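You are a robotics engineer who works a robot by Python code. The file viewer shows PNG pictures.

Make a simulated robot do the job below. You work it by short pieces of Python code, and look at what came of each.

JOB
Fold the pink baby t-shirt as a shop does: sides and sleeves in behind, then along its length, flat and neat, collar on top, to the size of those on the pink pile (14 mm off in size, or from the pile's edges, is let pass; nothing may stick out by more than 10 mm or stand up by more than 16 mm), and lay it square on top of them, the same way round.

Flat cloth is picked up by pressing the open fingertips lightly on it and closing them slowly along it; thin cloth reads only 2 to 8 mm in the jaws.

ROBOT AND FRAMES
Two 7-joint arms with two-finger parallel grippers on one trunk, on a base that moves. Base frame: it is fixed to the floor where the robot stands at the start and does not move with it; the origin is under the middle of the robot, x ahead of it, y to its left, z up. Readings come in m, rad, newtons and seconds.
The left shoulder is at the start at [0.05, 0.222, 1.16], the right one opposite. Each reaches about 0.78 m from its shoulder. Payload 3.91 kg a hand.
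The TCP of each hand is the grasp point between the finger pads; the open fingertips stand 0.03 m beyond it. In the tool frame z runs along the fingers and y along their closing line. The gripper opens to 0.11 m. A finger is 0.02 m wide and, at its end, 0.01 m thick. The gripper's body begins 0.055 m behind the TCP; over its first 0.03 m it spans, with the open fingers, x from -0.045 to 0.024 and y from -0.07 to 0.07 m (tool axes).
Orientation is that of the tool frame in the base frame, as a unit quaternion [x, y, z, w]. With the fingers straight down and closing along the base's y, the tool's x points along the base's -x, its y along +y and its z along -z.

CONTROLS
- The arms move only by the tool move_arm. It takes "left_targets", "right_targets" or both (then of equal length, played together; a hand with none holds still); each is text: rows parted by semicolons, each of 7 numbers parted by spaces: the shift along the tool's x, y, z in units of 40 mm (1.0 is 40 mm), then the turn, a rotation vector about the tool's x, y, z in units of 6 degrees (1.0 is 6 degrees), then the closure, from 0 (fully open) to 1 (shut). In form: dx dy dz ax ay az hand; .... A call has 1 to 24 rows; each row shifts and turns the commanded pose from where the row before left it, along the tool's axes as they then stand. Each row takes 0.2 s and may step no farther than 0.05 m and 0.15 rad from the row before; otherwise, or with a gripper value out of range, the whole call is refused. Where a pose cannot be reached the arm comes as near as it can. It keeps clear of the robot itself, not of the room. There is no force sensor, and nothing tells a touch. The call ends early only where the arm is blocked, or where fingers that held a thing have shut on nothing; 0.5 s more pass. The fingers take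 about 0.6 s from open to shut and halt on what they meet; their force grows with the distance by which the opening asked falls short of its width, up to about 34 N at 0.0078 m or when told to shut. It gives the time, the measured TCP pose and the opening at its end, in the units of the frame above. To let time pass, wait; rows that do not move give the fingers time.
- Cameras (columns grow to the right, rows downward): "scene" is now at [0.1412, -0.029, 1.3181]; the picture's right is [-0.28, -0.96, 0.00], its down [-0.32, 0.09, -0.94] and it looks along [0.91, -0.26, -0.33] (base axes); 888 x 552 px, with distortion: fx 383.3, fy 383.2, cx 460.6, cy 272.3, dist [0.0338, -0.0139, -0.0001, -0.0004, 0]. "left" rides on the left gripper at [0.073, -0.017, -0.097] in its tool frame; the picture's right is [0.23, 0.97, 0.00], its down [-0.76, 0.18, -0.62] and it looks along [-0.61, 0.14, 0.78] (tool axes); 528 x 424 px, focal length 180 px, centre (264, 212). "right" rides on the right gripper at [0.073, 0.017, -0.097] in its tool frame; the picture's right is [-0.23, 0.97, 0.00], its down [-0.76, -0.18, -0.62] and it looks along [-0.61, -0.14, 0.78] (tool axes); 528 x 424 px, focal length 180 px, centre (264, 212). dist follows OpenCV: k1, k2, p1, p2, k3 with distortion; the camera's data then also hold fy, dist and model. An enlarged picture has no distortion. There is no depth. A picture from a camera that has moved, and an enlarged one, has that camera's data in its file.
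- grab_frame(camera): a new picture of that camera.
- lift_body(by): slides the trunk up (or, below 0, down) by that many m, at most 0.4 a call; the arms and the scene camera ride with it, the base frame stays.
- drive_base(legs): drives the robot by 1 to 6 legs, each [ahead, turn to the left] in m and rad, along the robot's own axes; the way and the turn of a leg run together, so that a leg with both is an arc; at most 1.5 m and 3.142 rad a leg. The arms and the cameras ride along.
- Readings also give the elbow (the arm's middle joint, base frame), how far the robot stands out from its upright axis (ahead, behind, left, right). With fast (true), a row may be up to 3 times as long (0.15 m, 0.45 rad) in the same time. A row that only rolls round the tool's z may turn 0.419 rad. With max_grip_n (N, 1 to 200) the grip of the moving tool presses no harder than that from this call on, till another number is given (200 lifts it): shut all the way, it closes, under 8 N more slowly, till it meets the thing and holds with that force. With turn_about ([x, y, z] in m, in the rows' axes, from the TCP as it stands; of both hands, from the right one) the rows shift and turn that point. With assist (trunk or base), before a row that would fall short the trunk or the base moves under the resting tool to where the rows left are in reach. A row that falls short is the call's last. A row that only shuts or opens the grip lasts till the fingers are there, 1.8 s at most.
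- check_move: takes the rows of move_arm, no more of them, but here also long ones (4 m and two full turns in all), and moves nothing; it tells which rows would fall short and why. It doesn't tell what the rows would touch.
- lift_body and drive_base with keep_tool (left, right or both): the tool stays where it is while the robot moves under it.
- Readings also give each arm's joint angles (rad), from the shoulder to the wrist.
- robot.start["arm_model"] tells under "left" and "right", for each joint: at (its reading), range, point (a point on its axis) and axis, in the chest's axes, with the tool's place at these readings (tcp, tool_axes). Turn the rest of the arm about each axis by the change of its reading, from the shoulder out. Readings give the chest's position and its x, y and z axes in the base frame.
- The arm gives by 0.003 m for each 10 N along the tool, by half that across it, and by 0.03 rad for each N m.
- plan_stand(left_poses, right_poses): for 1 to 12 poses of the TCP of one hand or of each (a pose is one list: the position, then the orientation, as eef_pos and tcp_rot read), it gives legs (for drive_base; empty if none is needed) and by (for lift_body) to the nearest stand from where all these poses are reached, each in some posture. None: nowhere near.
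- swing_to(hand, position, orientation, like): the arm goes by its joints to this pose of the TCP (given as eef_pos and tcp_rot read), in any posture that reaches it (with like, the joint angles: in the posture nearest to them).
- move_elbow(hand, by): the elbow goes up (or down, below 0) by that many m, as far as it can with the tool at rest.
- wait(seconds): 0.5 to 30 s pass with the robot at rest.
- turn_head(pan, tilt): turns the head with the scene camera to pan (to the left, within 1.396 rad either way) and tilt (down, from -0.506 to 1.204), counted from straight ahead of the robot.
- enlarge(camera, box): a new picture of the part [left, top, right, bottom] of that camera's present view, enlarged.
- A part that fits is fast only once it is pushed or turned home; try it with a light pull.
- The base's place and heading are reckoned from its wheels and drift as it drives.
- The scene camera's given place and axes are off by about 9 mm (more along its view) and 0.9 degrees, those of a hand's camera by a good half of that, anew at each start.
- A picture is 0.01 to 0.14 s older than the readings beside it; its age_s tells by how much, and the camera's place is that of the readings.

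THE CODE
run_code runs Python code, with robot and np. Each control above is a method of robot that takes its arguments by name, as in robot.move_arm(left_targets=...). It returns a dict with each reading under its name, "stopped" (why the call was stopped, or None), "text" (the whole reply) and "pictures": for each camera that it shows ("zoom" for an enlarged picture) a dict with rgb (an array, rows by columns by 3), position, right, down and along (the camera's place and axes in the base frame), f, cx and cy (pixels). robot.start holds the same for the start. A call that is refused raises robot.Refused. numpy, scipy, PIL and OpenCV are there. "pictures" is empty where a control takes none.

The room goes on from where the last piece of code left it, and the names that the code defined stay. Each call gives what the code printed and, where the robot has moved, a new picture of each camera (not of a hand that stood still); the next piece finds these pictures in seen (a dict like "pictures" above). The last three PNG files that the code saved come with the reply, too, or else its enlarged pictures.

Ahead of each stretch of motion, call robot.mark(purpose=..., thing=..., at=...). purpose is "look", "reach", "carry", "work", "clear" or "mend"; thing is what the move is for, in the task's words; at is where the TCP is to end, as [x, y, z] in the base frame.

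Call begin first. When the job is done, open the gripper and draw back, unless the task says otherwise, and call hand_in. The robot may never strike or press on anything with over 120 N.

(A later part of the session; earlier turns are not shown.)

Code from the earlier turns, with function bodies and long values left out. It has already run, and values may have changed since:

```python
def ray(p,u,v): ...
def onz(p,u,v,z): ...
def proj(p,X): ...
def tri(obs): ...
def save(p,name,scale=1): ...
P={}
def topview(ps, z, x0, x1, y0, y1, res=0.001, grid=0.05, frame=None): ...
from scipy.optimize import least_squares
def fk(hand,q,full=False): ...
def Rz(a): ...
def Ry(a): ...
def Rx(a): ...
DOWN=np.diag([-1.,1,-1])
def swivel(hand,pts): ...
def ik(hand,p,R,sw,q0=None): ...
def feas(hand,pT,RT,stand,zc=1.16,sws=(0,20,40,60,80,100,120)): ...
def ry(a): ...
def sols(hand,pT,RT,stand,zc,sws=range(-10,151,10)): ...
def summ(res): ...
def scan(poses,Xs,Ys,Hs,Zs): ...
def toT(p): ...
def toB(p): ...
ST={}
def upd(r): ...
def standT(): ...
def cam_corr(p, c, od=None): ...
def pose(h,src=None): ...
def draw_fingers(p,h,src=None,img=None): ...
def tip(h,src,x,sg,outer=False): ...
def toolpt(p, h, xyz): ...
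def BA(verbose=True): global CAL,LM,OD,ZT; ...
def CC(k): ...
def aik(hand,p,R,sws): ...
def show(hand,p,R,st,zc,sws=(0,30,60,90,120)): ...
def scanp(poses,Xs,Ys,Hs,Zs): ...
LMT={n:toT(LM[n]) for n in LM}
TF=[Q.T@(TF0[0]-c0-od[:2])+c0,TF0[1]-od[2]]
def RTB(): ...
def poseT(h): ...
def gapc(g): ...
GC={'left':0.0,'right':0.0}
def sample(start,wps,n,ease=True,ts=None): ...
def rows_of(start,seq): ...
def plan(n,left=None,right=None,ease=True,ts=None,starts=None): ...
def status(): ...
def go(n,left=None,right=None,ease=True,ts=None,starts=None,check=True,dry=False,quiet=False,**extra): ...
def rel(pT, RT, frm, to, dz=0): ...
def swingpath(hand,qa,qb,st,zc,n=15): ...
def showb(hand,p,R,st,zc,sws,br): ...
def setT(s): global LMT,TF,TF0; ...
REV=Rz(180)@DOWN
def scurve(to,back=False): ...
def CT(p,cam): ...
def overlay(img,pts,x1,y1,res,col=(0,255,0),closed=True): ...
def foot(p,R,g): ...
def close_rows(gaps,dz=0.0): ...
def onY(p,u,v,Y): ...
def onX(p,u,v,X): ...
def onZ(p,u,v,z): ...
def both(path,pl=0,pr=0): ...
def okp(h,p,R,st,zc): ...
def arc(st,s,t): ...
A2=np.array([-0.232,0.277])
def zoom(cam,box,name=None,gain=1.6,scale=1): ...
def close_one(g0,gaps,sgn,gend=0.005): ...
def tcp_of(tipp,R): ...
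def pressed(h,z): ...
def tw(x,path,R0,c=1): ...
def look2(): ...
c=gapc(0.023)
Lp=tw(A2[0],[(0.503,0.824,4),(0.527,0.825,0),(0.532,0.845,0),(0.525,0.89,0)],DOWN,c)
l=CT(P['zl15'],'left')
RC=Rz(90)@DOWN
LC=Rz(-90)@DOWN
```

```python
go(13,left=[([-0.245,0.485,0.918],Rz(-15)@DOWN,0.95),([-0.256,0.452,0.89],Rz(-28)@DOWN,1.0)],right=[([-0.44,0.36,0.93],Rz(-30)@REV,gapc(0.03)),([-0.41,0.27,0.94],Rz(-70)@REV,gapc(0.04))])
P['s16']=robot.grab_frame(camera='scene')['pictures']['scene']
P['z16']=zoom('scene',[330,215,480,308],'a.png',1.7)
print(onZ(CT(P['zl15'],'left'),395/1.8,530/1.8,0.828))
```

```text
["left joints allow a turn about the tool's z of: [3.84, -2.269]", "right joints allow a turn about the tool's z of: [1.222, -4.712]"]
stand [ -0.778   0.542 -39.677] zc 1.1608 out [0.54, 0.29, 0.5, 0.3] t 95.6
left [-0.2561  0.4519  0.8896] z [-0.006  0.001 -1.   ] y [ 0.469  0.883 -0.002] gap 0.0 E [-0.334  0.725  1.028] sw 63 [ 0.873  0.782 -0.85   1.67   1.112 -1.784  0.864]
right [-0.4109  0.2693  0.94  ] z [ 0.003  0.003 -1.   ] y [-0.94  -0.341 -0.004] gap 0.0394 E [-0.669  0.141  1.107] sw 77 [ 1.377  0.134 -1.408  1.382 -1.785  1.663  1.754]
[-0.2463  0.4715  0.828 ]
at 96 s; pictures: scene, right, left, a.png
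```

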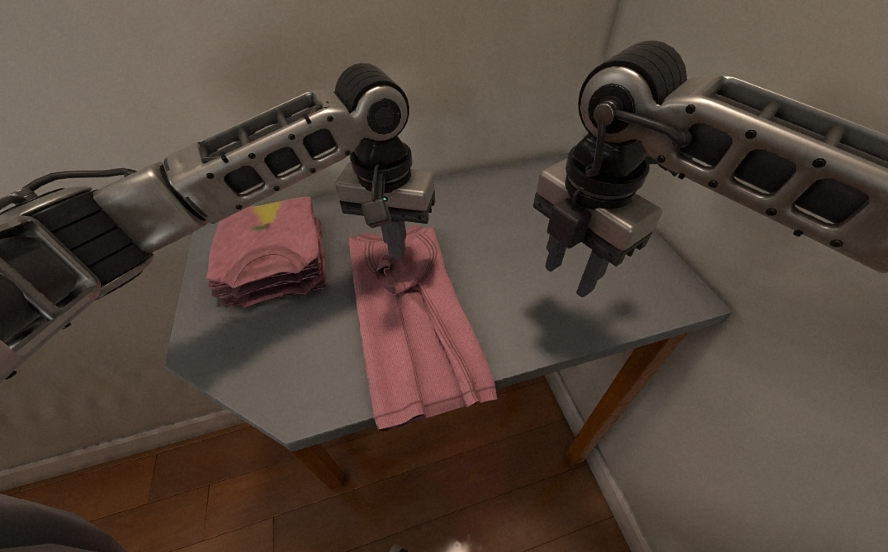

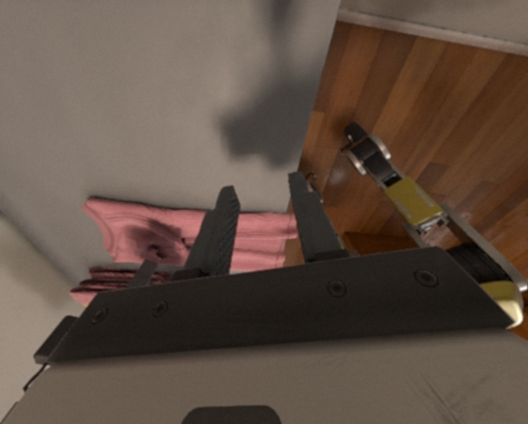

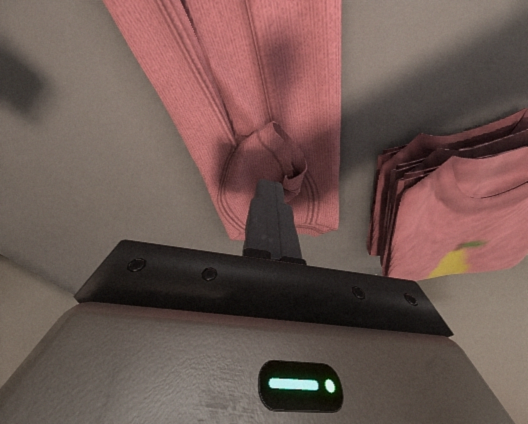

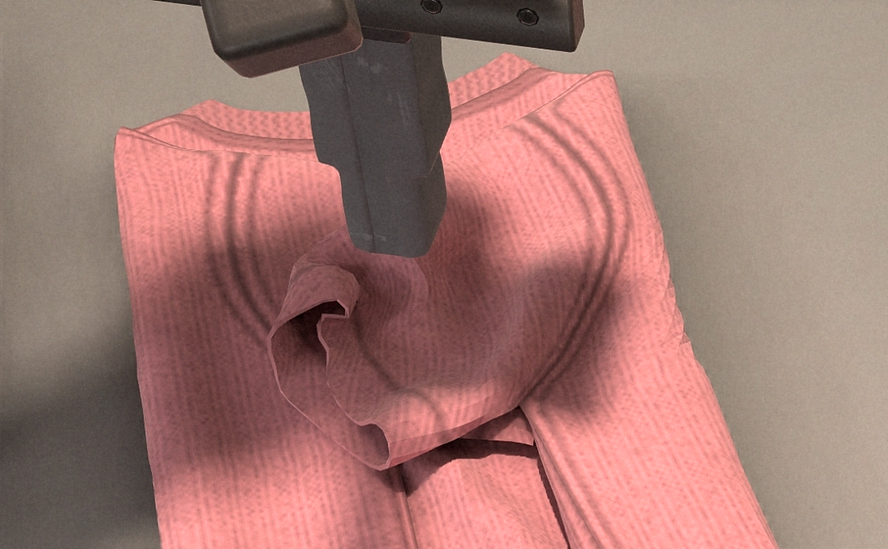

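```python
s=CT(P['z16'],'scene');l=CT(P['zl15'],'left')
def triT(obs):
    X,e=tri(obs);return toT(X),np.round(e,4)
print('tip',triT([(s,347,315),(l,388/1.8,518/1.8)]))
print('kink low layer',triT([(s,270,340),(l,612/1.8,520/1.8)]))
l15=CT(P['l15'],'left')
print('underarm corner',triT([(s,388,468),(l15,219,71)]))
print('pit',triT([(s,522,405),(l15,177,75)]))
print('right corner',triT([(s,612,71),(l15,140.5,180.5)]))
print('collar R',triT([(s,505,53),(l15,167,197.5)]))
z=zoom('scene',[330,215,520,440])
save(topview([CT(P['s16'],'scene'),CT(z,'scene')],0.81,-0.52,-0.10,0.34,0.62,res=0.0005,grid=0.02,frame=TF),'b.png')
```

```text
tip (array([-0.2444,  0.469 ,  0.8195]), array([0.0002, 0.0002]))
kink low layer (array([-0.2498,  0.4901,  0.8224]), array([0.0007, 0.0007]))
underarm corner (array([-0.2963,  0.4681,  0.8176]), array([0.0003, 0.0003]))
pit (array([-0.2854,  0.4317,  0.816 ]), array([0.0001, 0.0001]))
right corner (array([-0.1627,  0.3755,  0.8096]), array([0.0003, 0.0003]))
collar R (array([-0.1379,  0.4027,  0.8033]), array([0.0001, 0.0001]))
at 96 s; pictures: b.png
```

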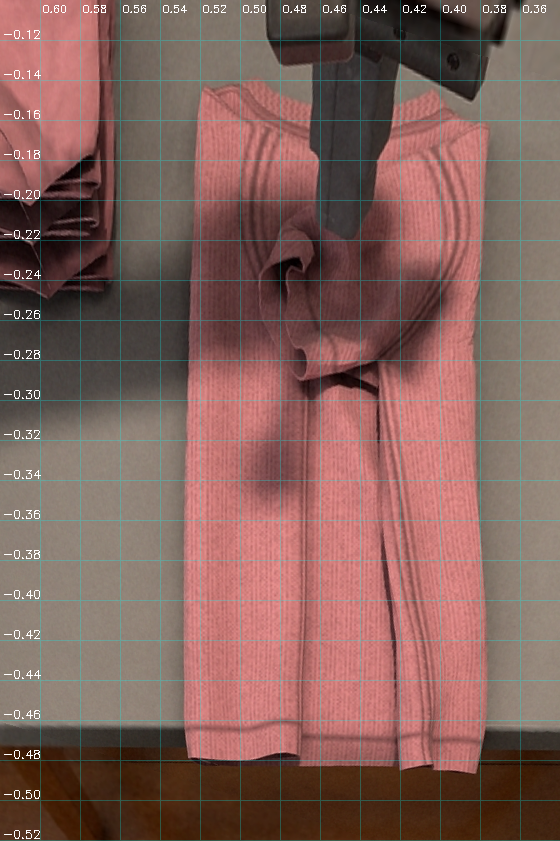

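```python
Rs=Rz(-28)@DOWN
wp=[([-0.256,0.450,0.856],Rs,1),([-0.253,0.456,0.8455],Rs,1),([-0.238,0.484,0.8455],Rs,1),([-0.221,0.515,0.8465],Rs,1),([-0.212,0.526,0.868],Rz(-35)@DOWN,1),([-0.21,0.52,0.92],Rz(-55)@DOWN,1)]
robot.mark(purpose="mend", thing="curled cuff of the pink baby t-shirt", at=list(toB(wp[-1][0])))
go(17,left=wp,ts=[0,0.9,1.6,3,4.4,5.2,6.6])
P['z17']=zoom('scene',[330,215,480,308],'a.png',1.7)
```

```text
["left joints allow a turn about the tool's z of: [3.142, -2.793]"]
stand [ -0.778   0.542 -39.677] zc 1.1603 out [0.54, 0.29, 0.54, 0.3] t 99.4
left [-0.2098  0.5201  0.9201] z [ 0.003 -0.003 -1.   ] y [0.817 0.577 0.001] gap 0.0 E [-0.332  0.778  1.064] sw 70 [ 0.909  0.997 -0.831  1.663  1.237 -1.751  0.241]
right [-0.4109  0.2697  0.9396] z [ 0.003  0.003 -1.   ] y [-0.94  -0.341 -0.004] gap 0.0394 E [-0.669  0.141  1.106] sw 77 [ 1.377  0.133 -1.408  1.382 -1.784  1.663  1.754]
at 99 s; pictures: scene, left, a.png
```

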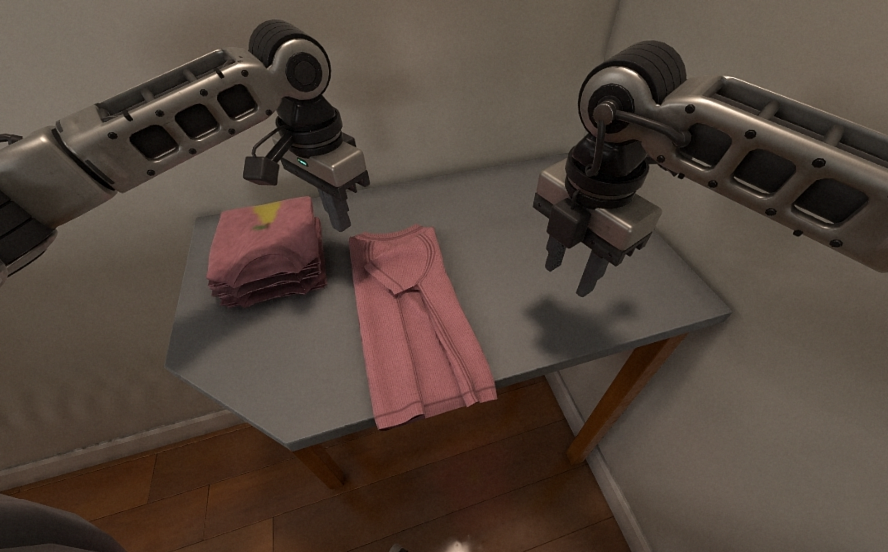

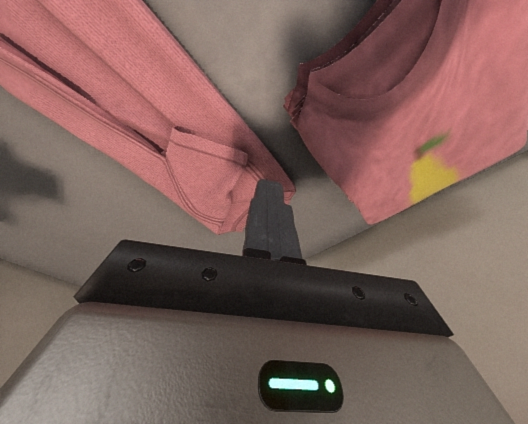

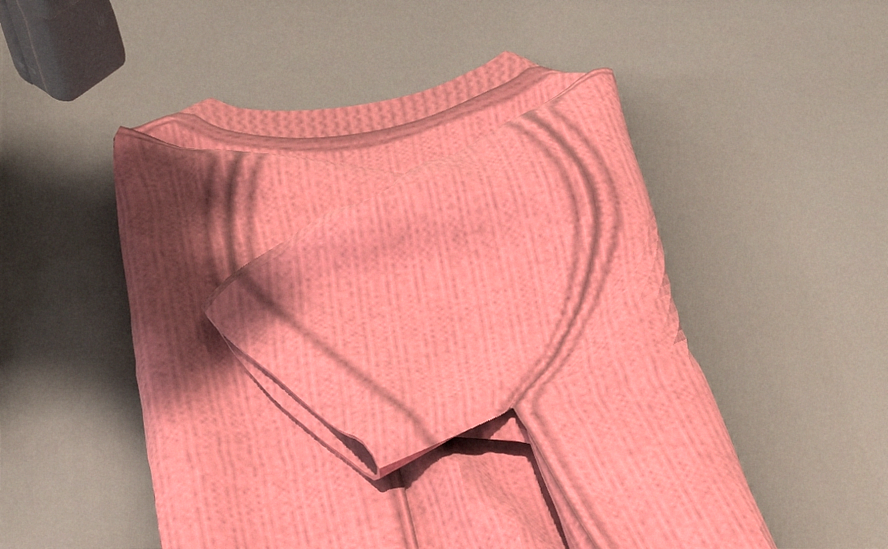

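```python
now=standT();print(now)
for s_ in(0.05,0.07,0.09,0.11):
  for H in(-20,-12,-5,0):
    p=arc(now,s_,0);st=(p[0],p[1],H);o=[]
    for h,p_,R in(('left',[-0.168,0.510,0.832],LC),('right',[-0.175,0.388,0.832],RC)):
        rs=okp(h,p_,R,st,1.13);m=[r for r in rs if r[0]==60]
        o.append(summ(rs)+(' q '+str(np.round(m[0][1],2))+' EY %.2f'%m[0][2][1] if m else ''))
    print(s_,np.round(st,3),o)
```

```text
(np.float64(-0.777602515361524), np.float64(0.541501878062659), np.float64(-39.676971322150855))
0.05 [ -0.739   0.51  -20.   ] ['-10..140 D0.50 q [ 1.03  0.47 -0.99  1.24  1.02 -1.69 -0.62] EY 0.73', '--']
0.05 [ -0.739   0.51  -12.   ] ['-10..140 D0.53 q [ 1.13  0.25 -1.08  1.02  1.02 -1.64 -0.71] EY 0.72', '20..140 D0.58 q [ 1.28 -0.21 -1.15  0.41 -2.12  1.49  1.94] EY 0.30']
0.05 [-0.739  0.51  -5.   ] ['-10..140 D0.56 q [ 1.2   0.03 -1.14  0.77  1.02 -1.58 -0.82] EY 0.69', '20..140 D0.55 q [ 1.19  0.08 -1.12  0.81 -2.13  1.59  2.12] EY 0.25']
0.05 [-0.739  0.51   0.   ] ['0..140 D0.58 q [ 1.26 -0.17 -1.16  0.51  1.02 -1.52 -0.94] EY 0.66', '20..140 D0.53 q [ 1.14  0.24 -1.08  0.98 -2.13  1.63  2.19] EY 0.23']
0.07 [ -0.724   0.497 -20.   ] ['30..130 D0.48 q [ 0.98  0.53 -0.96  1.36  1.02 -1.71 -0.59] EY 0.74', '--']
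0.07 [ -0.724   0.497 -12.   ] ['-10..140 D0.51 q [ 1.09  0.32 -1.07  1.16  1.02 -1.67 -0.67] EY 0.73', '20..140 D0.57 q [ 1.23 -0.13 -1.17  0.63 -2.12  1.54  2.06] EY 0.27']
0.07 [-0.724  0.497 -5.   ] ['-10..140 D0.54 q [ 1.16  0.12 -1.13  0.95  1.02 -1.62 -0.76] EY 0.71', '20..140 D0.54 q [ 1.16  0.11 -1.13  0.92 -2.13  1.61  2.2 ] EY 0.23']
0.07 [-0.724  0.497  0.   ] ['0..140 D0.56 q [ 1.2  -0.04 -1.16  0.77  1.02 -1.58 -0.84] EY 0.69', '20..140 D0.52 q [ 1.12  0.25 -1.09  1.08 -2.13  1.65  2.27] EY 0.22']
0.09 [ -0.708   0.484 -20.   ] ['40..130 D0.46 q [ 0.93  0.58 -0.94  1.47  1.02 -1.73 -0.55] EY 0.74', '--']
0.09 [ -0.708   0.484 -12.   ] ['20..140 D0.49 q [ 1.05  0.39 -1.05  1.29  1.02 -1.69 -0.62] EY 0.73', '20..140 D0.56 q [ 1.2  -0.09 -1.18  0.77 -2.13  1.58  2.15] EY 0.24']
0.09 [-0.708  0.484 -5.   ] ['-10..140 D0.52 q [ 1.12  0.2  -1.12  1.1   1.02 -1.66 -0.7 ] EY 0.72', '20..140 D0.53 q [ 1.14  0.12 -1.14  1.02 -2.13  1.64  2.27] EY 0.22']
0.09 [-0.708  0.484  0.   ] ['0..140 D0.54 q [ 1.16  0.05 -1.16  0.95  1.02 -1.62 -0.78] EY 0.70', '20..140 D0.51 q [ 1.1   0.26 -1.1   1.16 -2.12  1.67  2.33] EY 0.20']
0.11 [ -0.693   0.471 -20.   ] ['40..130 D0.44 q [ 0.88  0.63 -0.91  1.57  1.02 -1.75 -0.53] EY 0.75', '50..110 D0.58 q [ 1.24 -0.35 -1.22  0.53 -2.12  1.52  2.06] EY 0.27']
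0.11 [ -0.693   0.471 -12.   ] ['30..140 D0.47 q [ 1.    0.44 -1.03  1.4   1.02 -1.72 -0.59] EY 0.74', '20..140 D0.55 q [ 1.17 -0.07 -1.2   0.89 -2.13  1.61  2.23] EY 0.22']
0.11 [-0.693  0.471 -5.   ] ['-10..140 D0.50 q [ 1.08  0.27 -1.11  1.23  1.02 -1.68 -0.66] EY 0.73', '20..140 D0.52 q [ 1.12  0.13 -1.15  1.11 -2.13  1.66  2.34] EY 0.20']
0.11 [-0.693  0.471  0.   ] ['-10..140 D0.52 q [ 1.12  0.13 -1.15  1.1   1.02 -1.65 -0.72] EY 0.71', '20..140 D0.50 q [ 1.08  0.27 -1.11  1.24 -2.12  1.68  2.4 ] EY 0.19']
at 99 s; pictures: none, as the robot has not moved
```

```python
robot.mark(purpose="reach", thing="shoulders of the pink baby t-shirt", at=list(toB([-0.168,0.51,0.89])))
r=upd(robot.drive_base(legs=[[0.072,float(np.radians(35))]]));print(r['text'].split('\n')[-1]);status()
c=gapc(0.045)
wl=[([-0.19,0.60,0.925],Rz(-60)@DOWN,0.8),([-0.168,0.512,0.895],LC,c)];wr=[([-0.22,0.41,0.92],Rz(-70)@REV,c),([-0.175,0.387,0.895],RC,c)]
go(12,left=wl,right=wr,dry=True)
go(4,left=[([-0.168,0.510,0.832],LC,c)],right=[([-0.175,0.388,0.832],RC,c)],dry=True)
```

```text
head pan, tilt: [0.398, 0.848]
stand [-0.715  0.515 -4.612] zc 1.1603 out [0.54, 0.29, 0.54, 0.3] t 101.5
left [-0.2327  0.8238  0.9201] z [ 0.004  0.001 -1.   ] y [0.335 0.942 0.003] gap 0.0 E [-0.481  0.965  1.064] sw 70 [ 0.909  0.995 -0.831  1.663  1.237 -1.752  0.244]
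right [-0.2532  0.5039  0.9396] z [ 0.001  0.003 -1.   ] y [-0.572 -0.82  -0.003] gap 0.0394 E [-0.39   0.25   1.106] sw 77 [ 1.379  0.133 -1.408  1.381 -1.785  1.663  1.754]
CHECK: every row is in reach
CHECK: every row is in reach
at 102 s; pictures: scene, right, left
```

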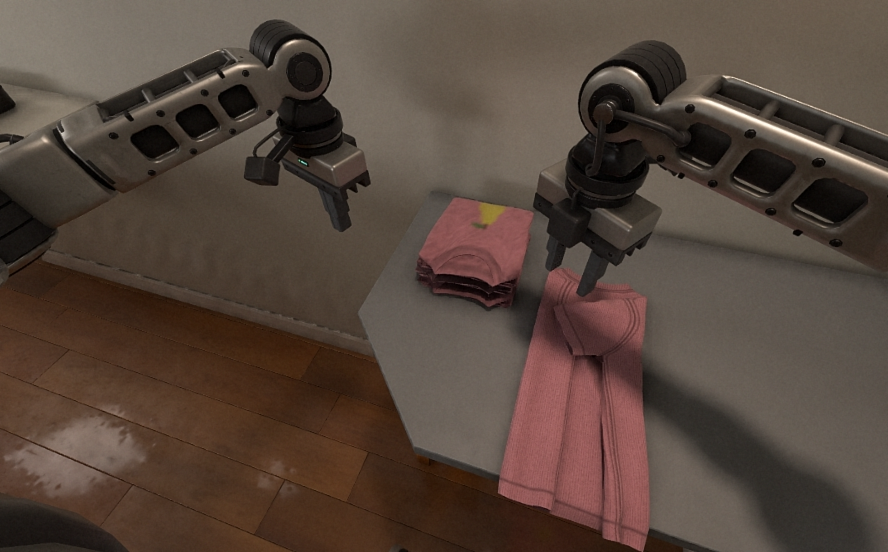

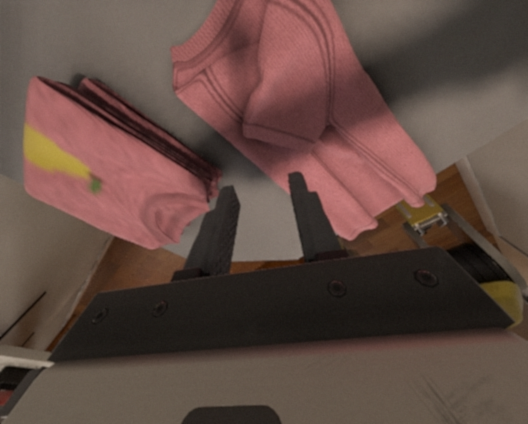

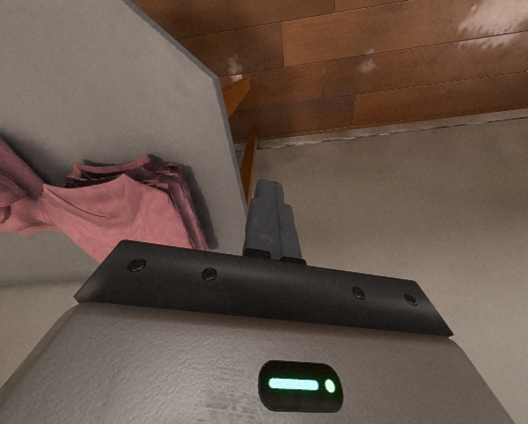

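```python
P['s18']=seen['scene']
P['z18']=zoom('scene',[350,180,590,329],'a.png',1.5)
P['z18h']=zoom('scene',[400,400,660,552],'b.png',1.5)
for n in('A','E','pcL','pcR','pbL','pbR','pleaf','psL'):print(n,proj(CT(P['z18'],'scene'),toB(LMT[n])))
print(proj(CT(P['z18h'],'scene'),toB(LMT['B'])))
```

```text
A [[ 36.4902 489.6084]]
E [[303.4354  40.3173]]
pcL [[319.4724 347.4128]]
pcR [[531.5941 392.8485]]
pbL [[315.6771 417.676 ]]
pbR [[517.2483 468.1104]]
pleaf [[477.2548 167.5089]]
psL [[256.0156 275.3045]]
[[ 55.6333 181.0095]]
at 102 s; pictures: a.png, b.png
```

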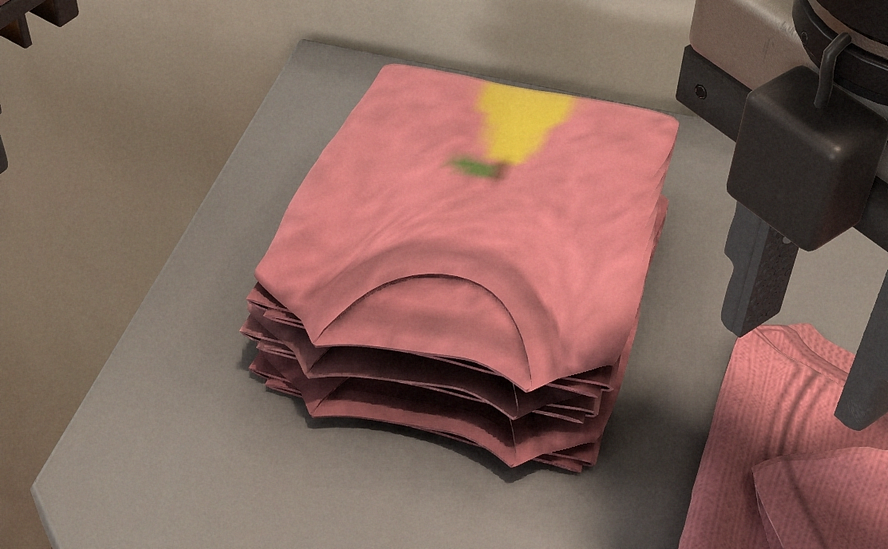

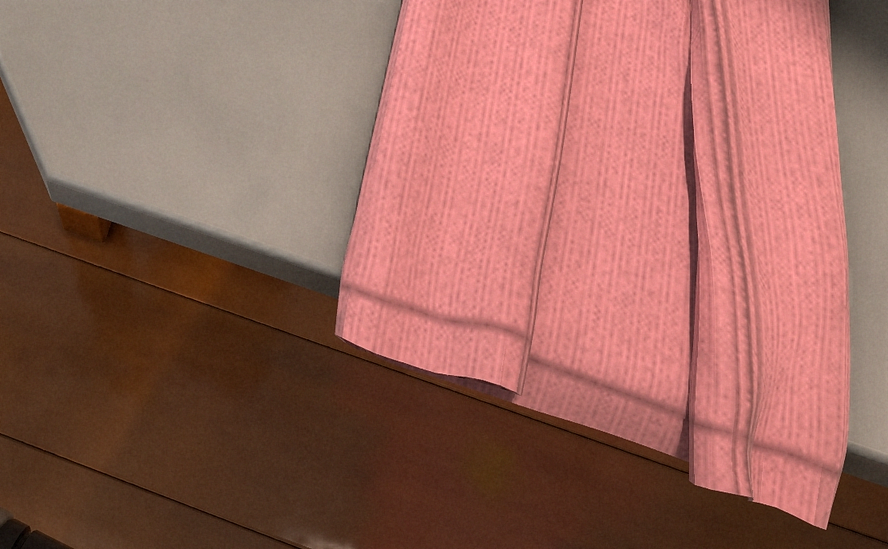

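```python
def register(obs):
    global TF
    T0=[TF[0].copy(),TF[1]];c=np.array(ST['chest position'][:2])
    def mk(x):
        Q=Rz(np.degrees(x[2]))[:2,:2];return [Q@(T0[0]-c)+c+x[:2],T0[1]+x[2]]
    def f(x):
        global TF
        TF=mk(x);return np.r_[np.concatenate([proj(p,toB(LMT[n]))[0]-[u,v] for p,n,u,v in obs])/2,x/[0.01,0.01,0.02]]
    r=least_squares(f,np.zeros(3),x_scale=0.01);e=f(r.x);print('shift',r.x,'rms px',np.sqrt(np.mean((2*e[:-3])**2)))
s=CT(P['z18'],'scene');sh=CT(P['z18h'],'scene')
register([(s,'A',33,487),(s,'E',301,39),(s,'pcL',317,346),(s,'pcR',529,391),(s,'pbL',313,416),(s,'pbR',514,467),(s,'pleaf',474,167),(s,'psL',255,272),(sh,'B',50,183)])
r18=CT(seen['right'],'right')
print('hem L',triT([(sh,336,334),(r18,352,240)]),'hem R',triT([(sh,826,529),(r18,436,189)]))
print('edge',onZ(sh,336,280,0.8),onZ(sh,848,445,0.8))
robot.mark(purpose="reach", thing="shoulders of the pink baby t-shirt", at=list(toB([-0.168,0.512,0.895])))
go(12,left=wl,right=wr)
r=upd(robot.turn_head(pan=-0.03,tilt=0.85))
```

```text
shift [-0.0021  0.0004 -0.0017] rms px 1.2910757946849118
hem L (array([-0.4777,  0.5238,  0.8104]), array([0.0025, 0.0025])) hem R (array([-0.4815,  0.3834,  0.8034]), array([0.0016, 0.0016]))
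edge [-0.46    0.5296  0.8   ] [-0.4576  0.3746  0.8   ]
["left joints allow a turn about the tool's z of: [2.269, -4.189]", "right joints allow a turn about the tool's z of: [0.698, -5.236]"]
stand [-0.715  0.513 -4.455] zc 1.1603 out [0.6, 0.29, 0.3, 0.35] t 104.4
left [-0.1674  0.5121  0.8949] z [-0.004  0.003 -1.   ] y [ 1.    -0.007 -0.004] gap 0.045 E [-0.363  0.722  1.066] sw 62 [ 1.222  0.094 -1.169  0.997  1.082 -1.676 -0.693]
right [-0.1753  0.3873  0.8944] z [-0.002  0.002 -1.   ] y [-1.     0.001  0.002] gap 0.0453 E [-0.402  0.209  1.088] sw 76 [ 1.307  0.271 -1.36   1.107 -1.857  1.578  2.302]
at 106 s; pictures: scene, right, left
```

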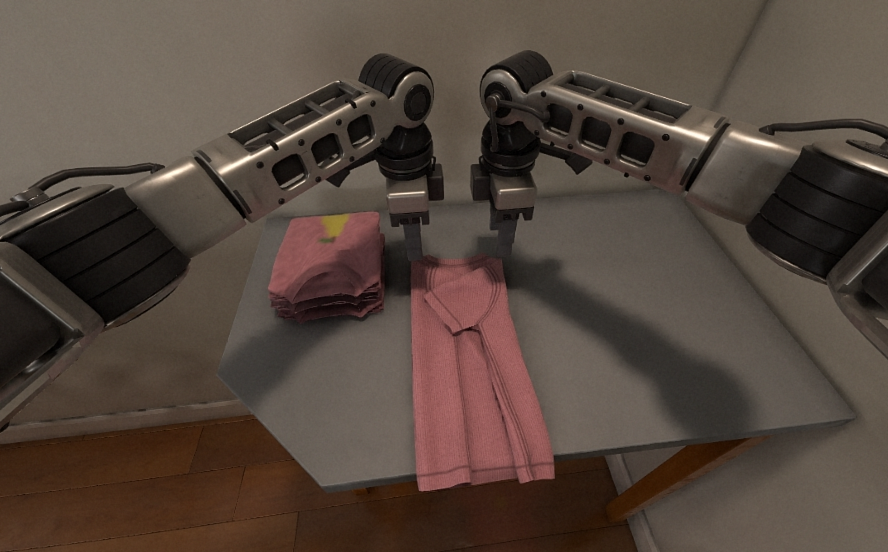

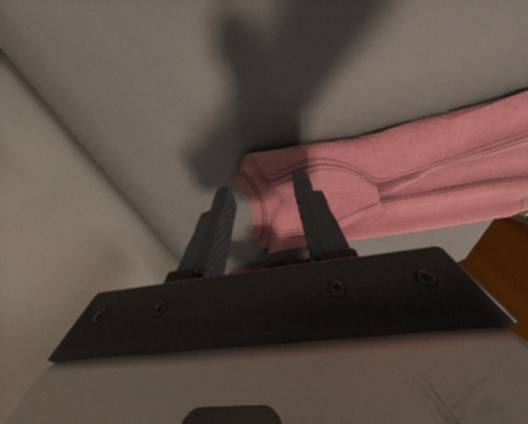

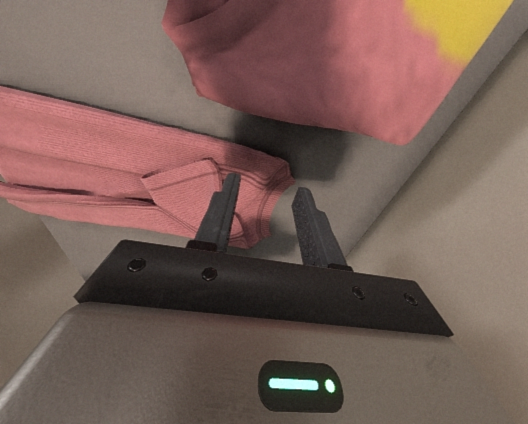

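```python
P['s19']=seen['scene'];P['l19']=seen['left'];P['r19']=seen['right']
zs=zoom('scene',[390,230,540,323],'a.png',1.9);zl=zoom('left',[200,120,340,232]);zr=zoom('right',[190,130,330,242]);P['z19'],P['zl19'],P['zr19']=zs,zl,zr
save(np.hstack([np.clip(zl['rgb']*1.7,0,255),np.clip(zr['rgb']*1.7,0,255)]).astype(np.uint8),'b.png',1.3)
zf=zoom('scene',[380,240,580,500])
save(topview([CT(P['s19'],'scene'),CT(zf,'scene'),CT(zs,'scene')],0.808,-0.52,-0.10,0.34,0.60,res=0.0005,grid=0.02,frame=TF),'c.png')
```

```text
at 106 s; pictures: a.png, b.png, c.png
```

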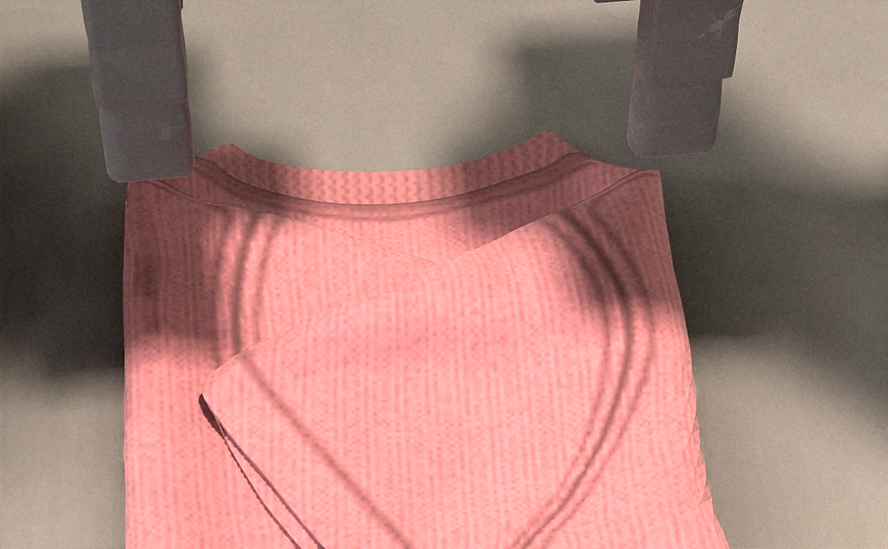

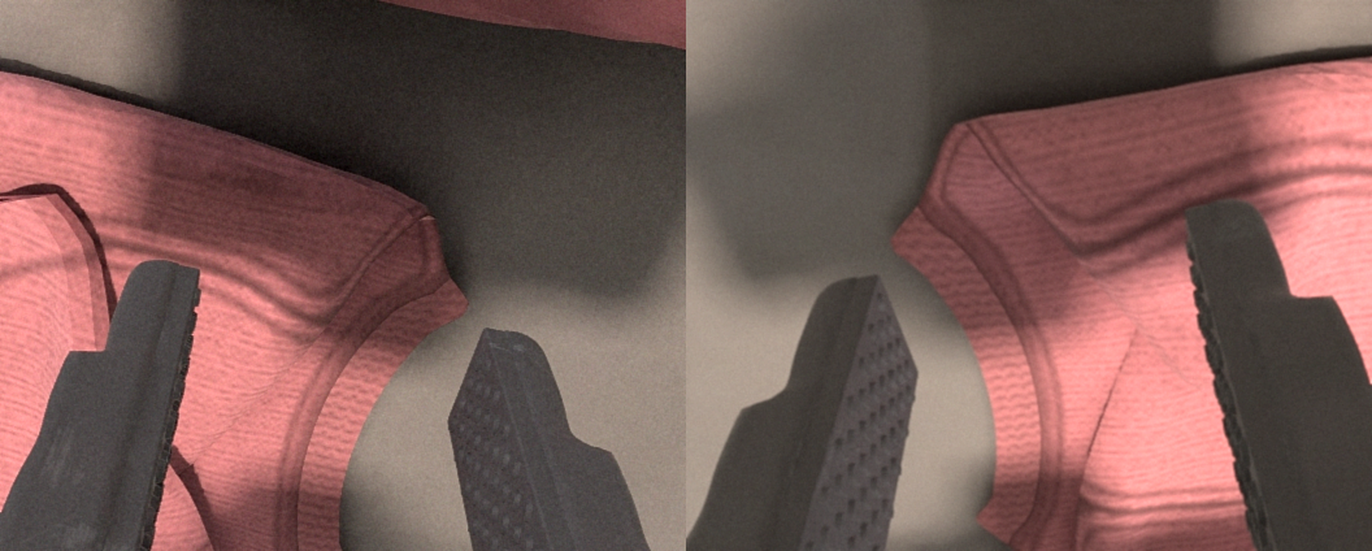

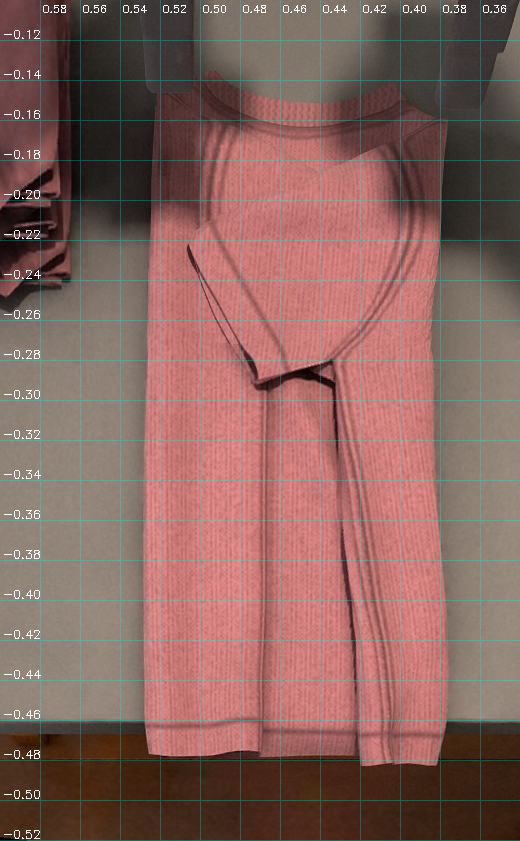

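```python
RL=Ry(6)@LC;RR=Ry(6)@RC
tL=np.array([-0.161,0.510,0.8005]);tR=np.array([-0.167,0.388,0.8005])
robot.mark(purpose="reach", thing="shoulders of the pink baby t-shirt", at=list(toB(tcp_of(tL,RL))))
go(8,left=[(tcp_of(tL+[0,0,0.02],RL),RL,c),(tcp_of(tL,RL),RL,c)],right=[(tcp_of(tR+[0,0,0.02],RR),RR,c),(tcp_of(tR,RR),RR,c)],ts=[0,0.5,1])
print(tcp_of(tL,RL),tcp_of(tR,RR))
def handzooms(name='b.png',box=(165,120,365,280),gain=1.8):
    zl=zoom('left',box);zr=zoom('right',box)
    save(np.hstack([np.clip(zl['rgb']*float(gain),0,255),np.clip(zr['rgb']*float(gain),0,255)]).astype(np.uint8),name,1.3);return zl,zr
handzooms();
```

```text
["left joints allow a turn about the tool's z of: [2.094, -4.014]", "right joints allow a turn about the tool's z of: [0.873, -5.061]"]
stand [-0.715  0.513 -4.455] zc 1.1604 out [0.63, 0.29, 0.29, 0.3] t 107.7
left [-0.1584  0.5094  0.8338] z [-0.094 -0.006 -0.996] y [ 0.996  0.001 -0.094] gap 0.0448 E [-0.371  0.679  1.057] sw 61 [ 1.19  -0.052 -1.173  0.614  1.082 -1.555 -0.883]
right [-0.1637  0.3886  0.833 ] z [-0.1   -0.003 -0.995] y [-0.995 -0.001  0.1  ] gap 0.0442 E [-0.397  0.259  1.069] sw 76 [ 1.248  0.099 -1.391  0.721 -1.841  1.515  2.103]
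[-0.1579  0.51    0.8303] [-0.1639  0.388   0.8303]
at 108 s; pictures: scene, right, left, b.png
```

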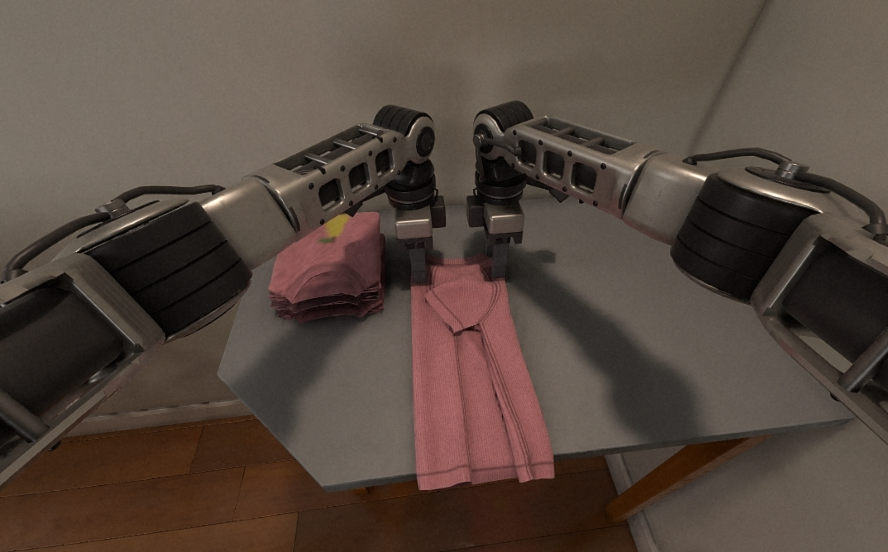

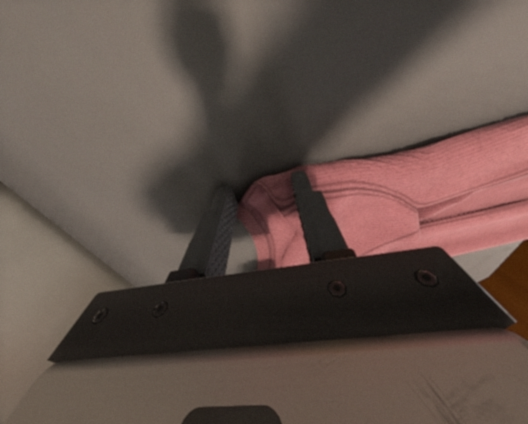

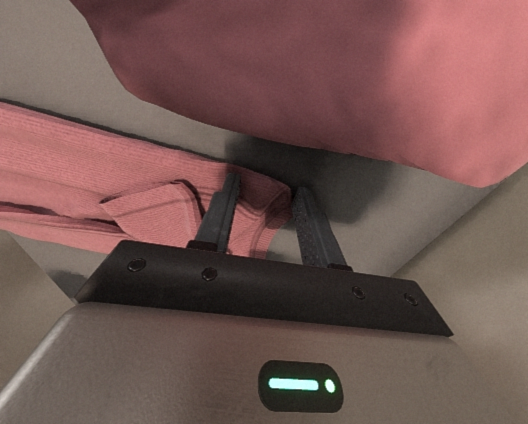

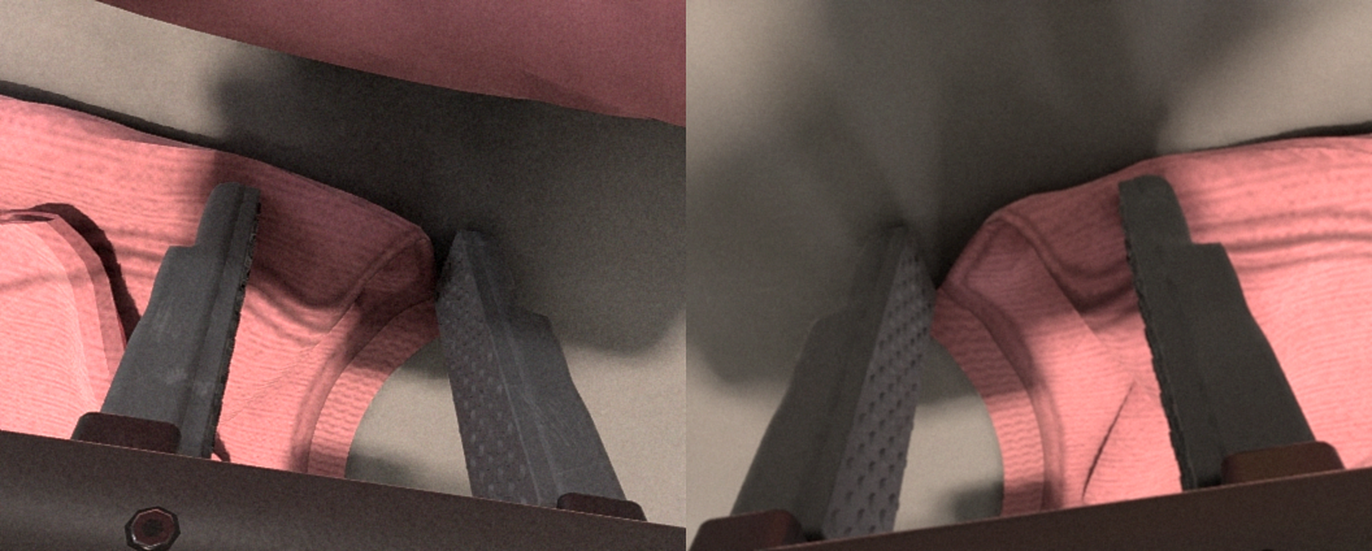

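```python
gaps=[0.041,0.037,0.033,0.029,0.025,0.021,0.017,0.013,0.0,0.0];sh=[0.0035,0.0028,0.0028,0.0028,0.0025,0.0025,0.0025,0.0025,0.002,0]
def cl(sgn,R):
    out=[]
    for g,s_ in zip(gaps,sh):
        d=R.T@np.array([-s_,0,0.002*0.06 if s_ else 0])/0.04;out.append('%.4f %.4f %.4f 0 0 0 %.4f'%(*d,gapc(g)))
    return ';'.join(out)
r=upd(robot.move_arm(left_targets=cl(-1,RL),right_targets=cl(1,RR)));GC['left']=GC['right']=1.0;status()
handzooms();zoom('scene',[390,240,540,333],'a.png',1.9)
```

```text
stand [-0.715  0.513 -4.455] zc 1.1603 out [0.6, 0.29, 0.29, 0.33] t 110.3
left [-0.1815  0.5089  0.8339] z [-0.098 -0.008 -0.995] y [ 0.995 -0.001 -0.098] gap 0.0043 E [-0.372  0.709  1.044] sw 63 [ 1.148  0.045 -1.21   0.852  1.112 -1.592 -0.756]
right [-0.1869  0.3885  0.8343] z [-0.095  0.    -0.996] y [-0.996  0.001  0.095] gap 0.004 E [-0.405  0.227  1.063] sw 76 [ 1.222  0.208 -1.395  0.96  -1.85   1.531  2.231]
at 110 s; pictures: scene, right, left, b.png, a.png
```

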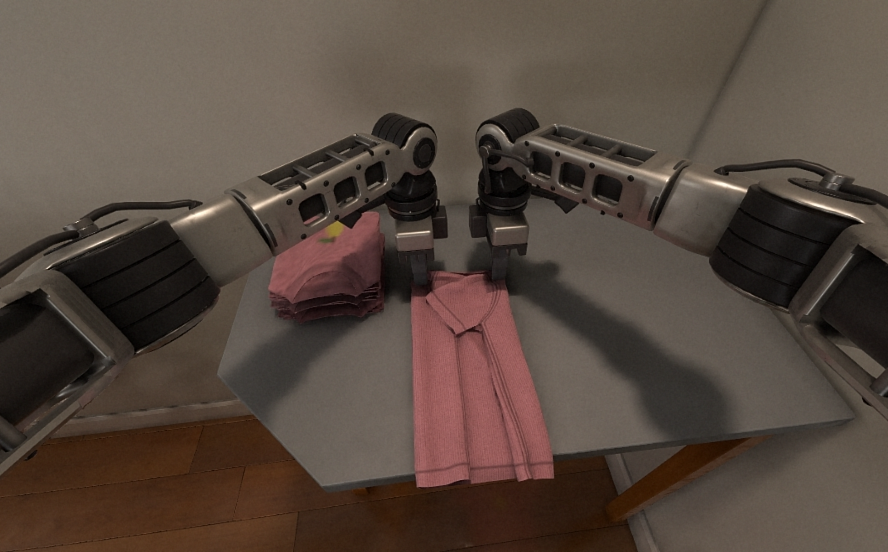

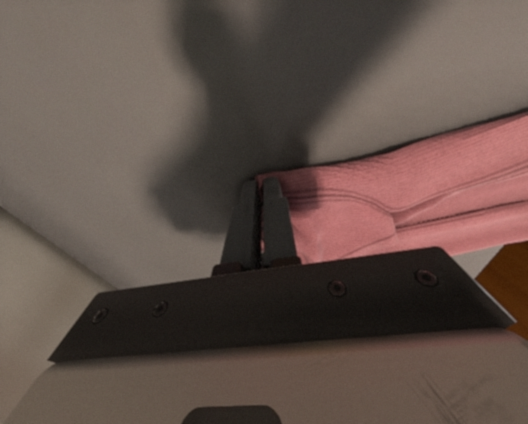

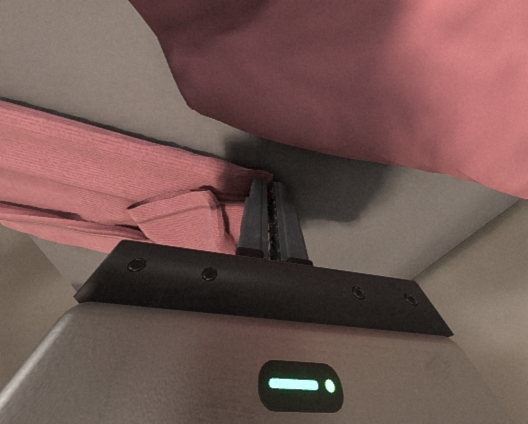

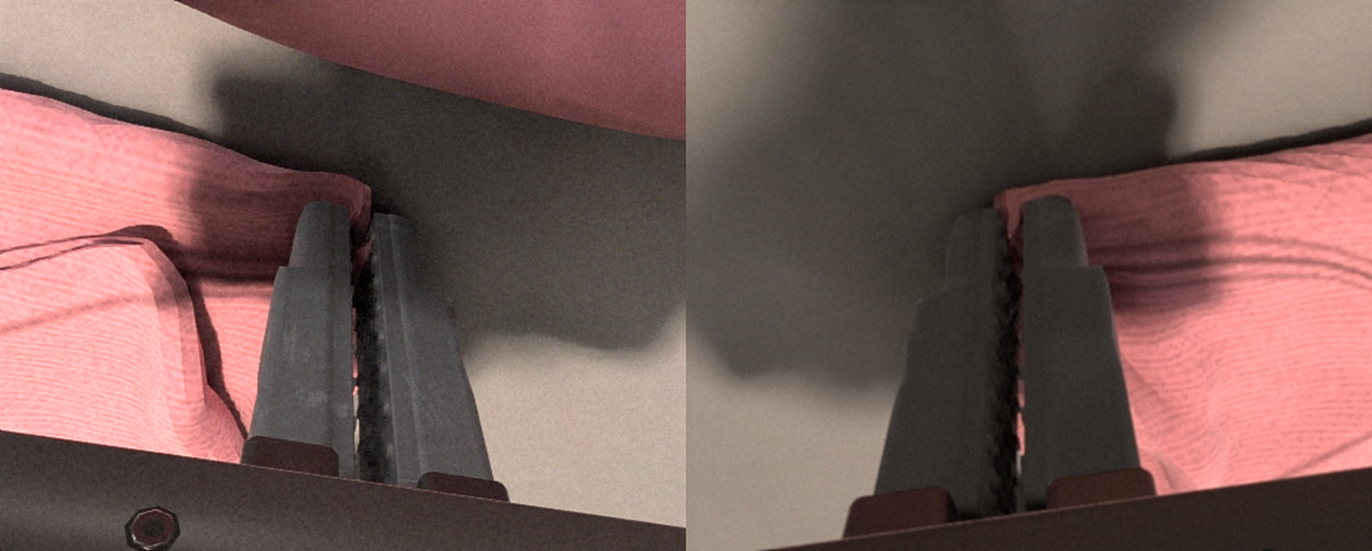

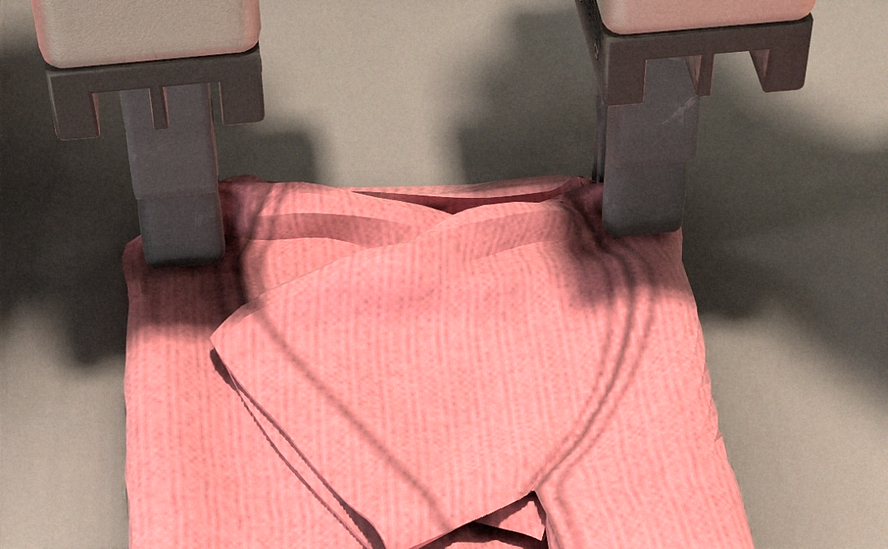

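```python
zl=zoom('left',[225,160,315,232]);zr=zoom('right',[215,160,305,232])
save(np.hstack([np.clip(zl['rgb']*2.6,0,255),np.clip(zr['rgb']*2.6,0,255)]).astype(np.uint8),'b.png',1.3)
zoom('scene',[420,255,510,311],'a.png',2.0)
```

```text
at 110 s; pictures: b.png, a.png
```

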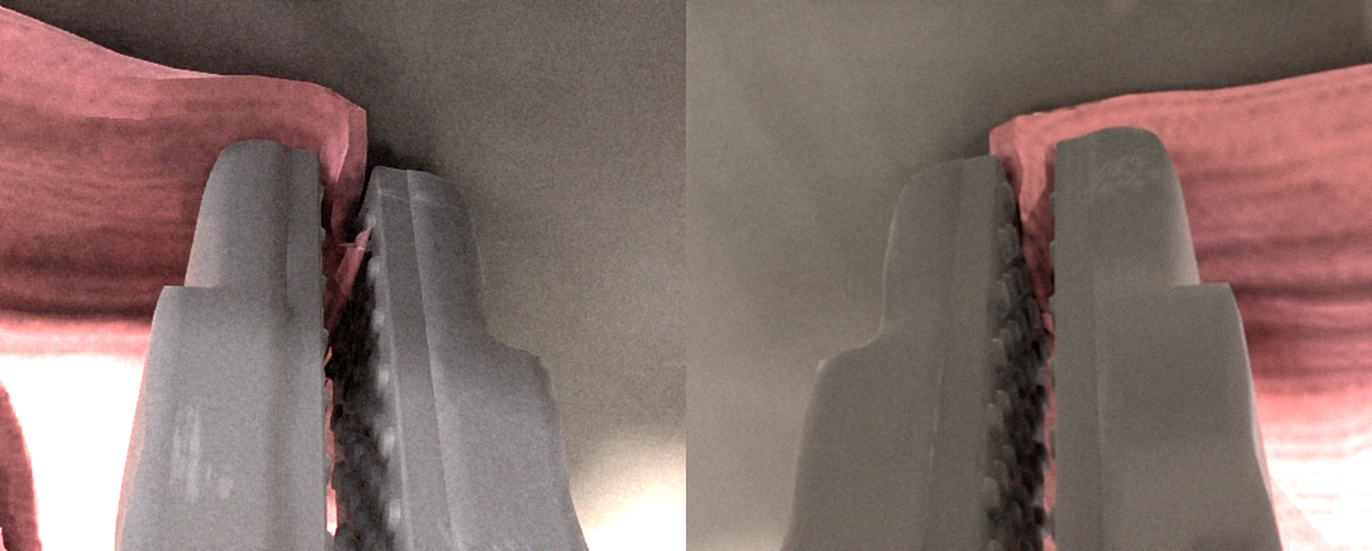

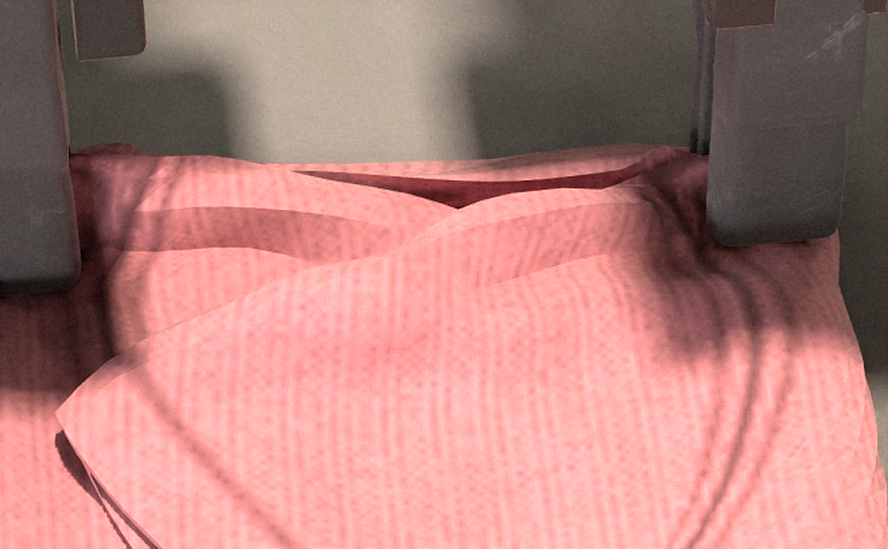

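```python
pl0,_=poseT('left');pr0,_=poseT('right');YL,YR=0.509,0.3885
dXR=-0.0054
def tw2(path,c=1,yl=None,yr=None):
    L=[(tcp_of([x,yl or YL,z],Ry(-pt)@LC),Ry(-pt)@LC,c) for x,z,pt in path]
    R=[(tcp_of([x+dXR,yr or YR,z],Ry(-pt)@RC),Ry(-pt)@RC,c) for x,z,pt in path]
    return dict(left=L,right=R)
st_=standT()
for x,z,pt in((-0.235,0.875,5),(-0.26,0.897,12),(-0.285,0.912,20)):
    rs=[r for r in okp('right',tcp_of([x,YR,z],Ry(-pt)@RC),Ry(-pt)@RC,st_,1.16) if r[0] in(70,80,90)];print(x,[(r[0],round(r[2][1],3),round(r[4],2)) for r in rs])
path=[(-0.197,0.808,-6),(-0.207,0.838,-2),(-0.228,0.87,4),(-0.255,0.895,11)]
robot.mark(purpose="work", thing="collar half of the pink baby t-shirt", at=list(toB([-0.26,YL,0.925])))
go(12,**tw2(path),ts=[0,1,2.2,3.4,4.6],starts={'left':pressed('left',0.8313),'right':pressed('right',0.8313)})
handzooms(box=(130,40,400,257));zoom('scene',[370,200,590,500],'a.png',1.7)
```

```text
-0.235 [(70, np.float64(0.163), np.float64(0.45)), (80, np.float64(0.155), np.float64(0.45)), (90, np.float64(0.153), np.float64(0.45))]
-0.26 [(70, np.float64(0.14), np.float64(0.39)), (80, np.float64(0.132), np.float64(0.39)), (90, np.float64(0.13), np.float64(0.39))]
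-0.285 [(70, np.float64(0.123), np.float64(0.34)), (80, np.float64(0.115), np.float64(0.34)), (90, np.float64(0.113), np.float64(0.34))]
["left joints allow a turn about the tool's z of: [2.793, -3.491]", "right joints allow a turn about the tool's z of: [0.349, -5.76]"]
stand [-0.715  0.513 -4.455] zc 1.1603 out [0.5, 0.29, 0.35, 0.42] t 113.3
left [-0.2612  0.5098  0.9247] z [ 0.183  0.001 -0.983] y [0.983 0.    0.183] gap 0.0042 E [-0.374  0.779  1.043] sw 63 [ 1.133  0.283 -1.203  1.691  0.984 -1.794 -0.264]
right [-0.2658  0.3879  0.9253] z [ 0.183 -0.001 -0.983] y [-0.983  0.004 -0.183] gap 0.0038 E [-0.437  0.136  1.085] sw 77 [ 1.269  0.543 -1.358  1.805 -1.979  1.606  2.705]
at 114 s; pictures: scene, right, left, b.png, a.png
```

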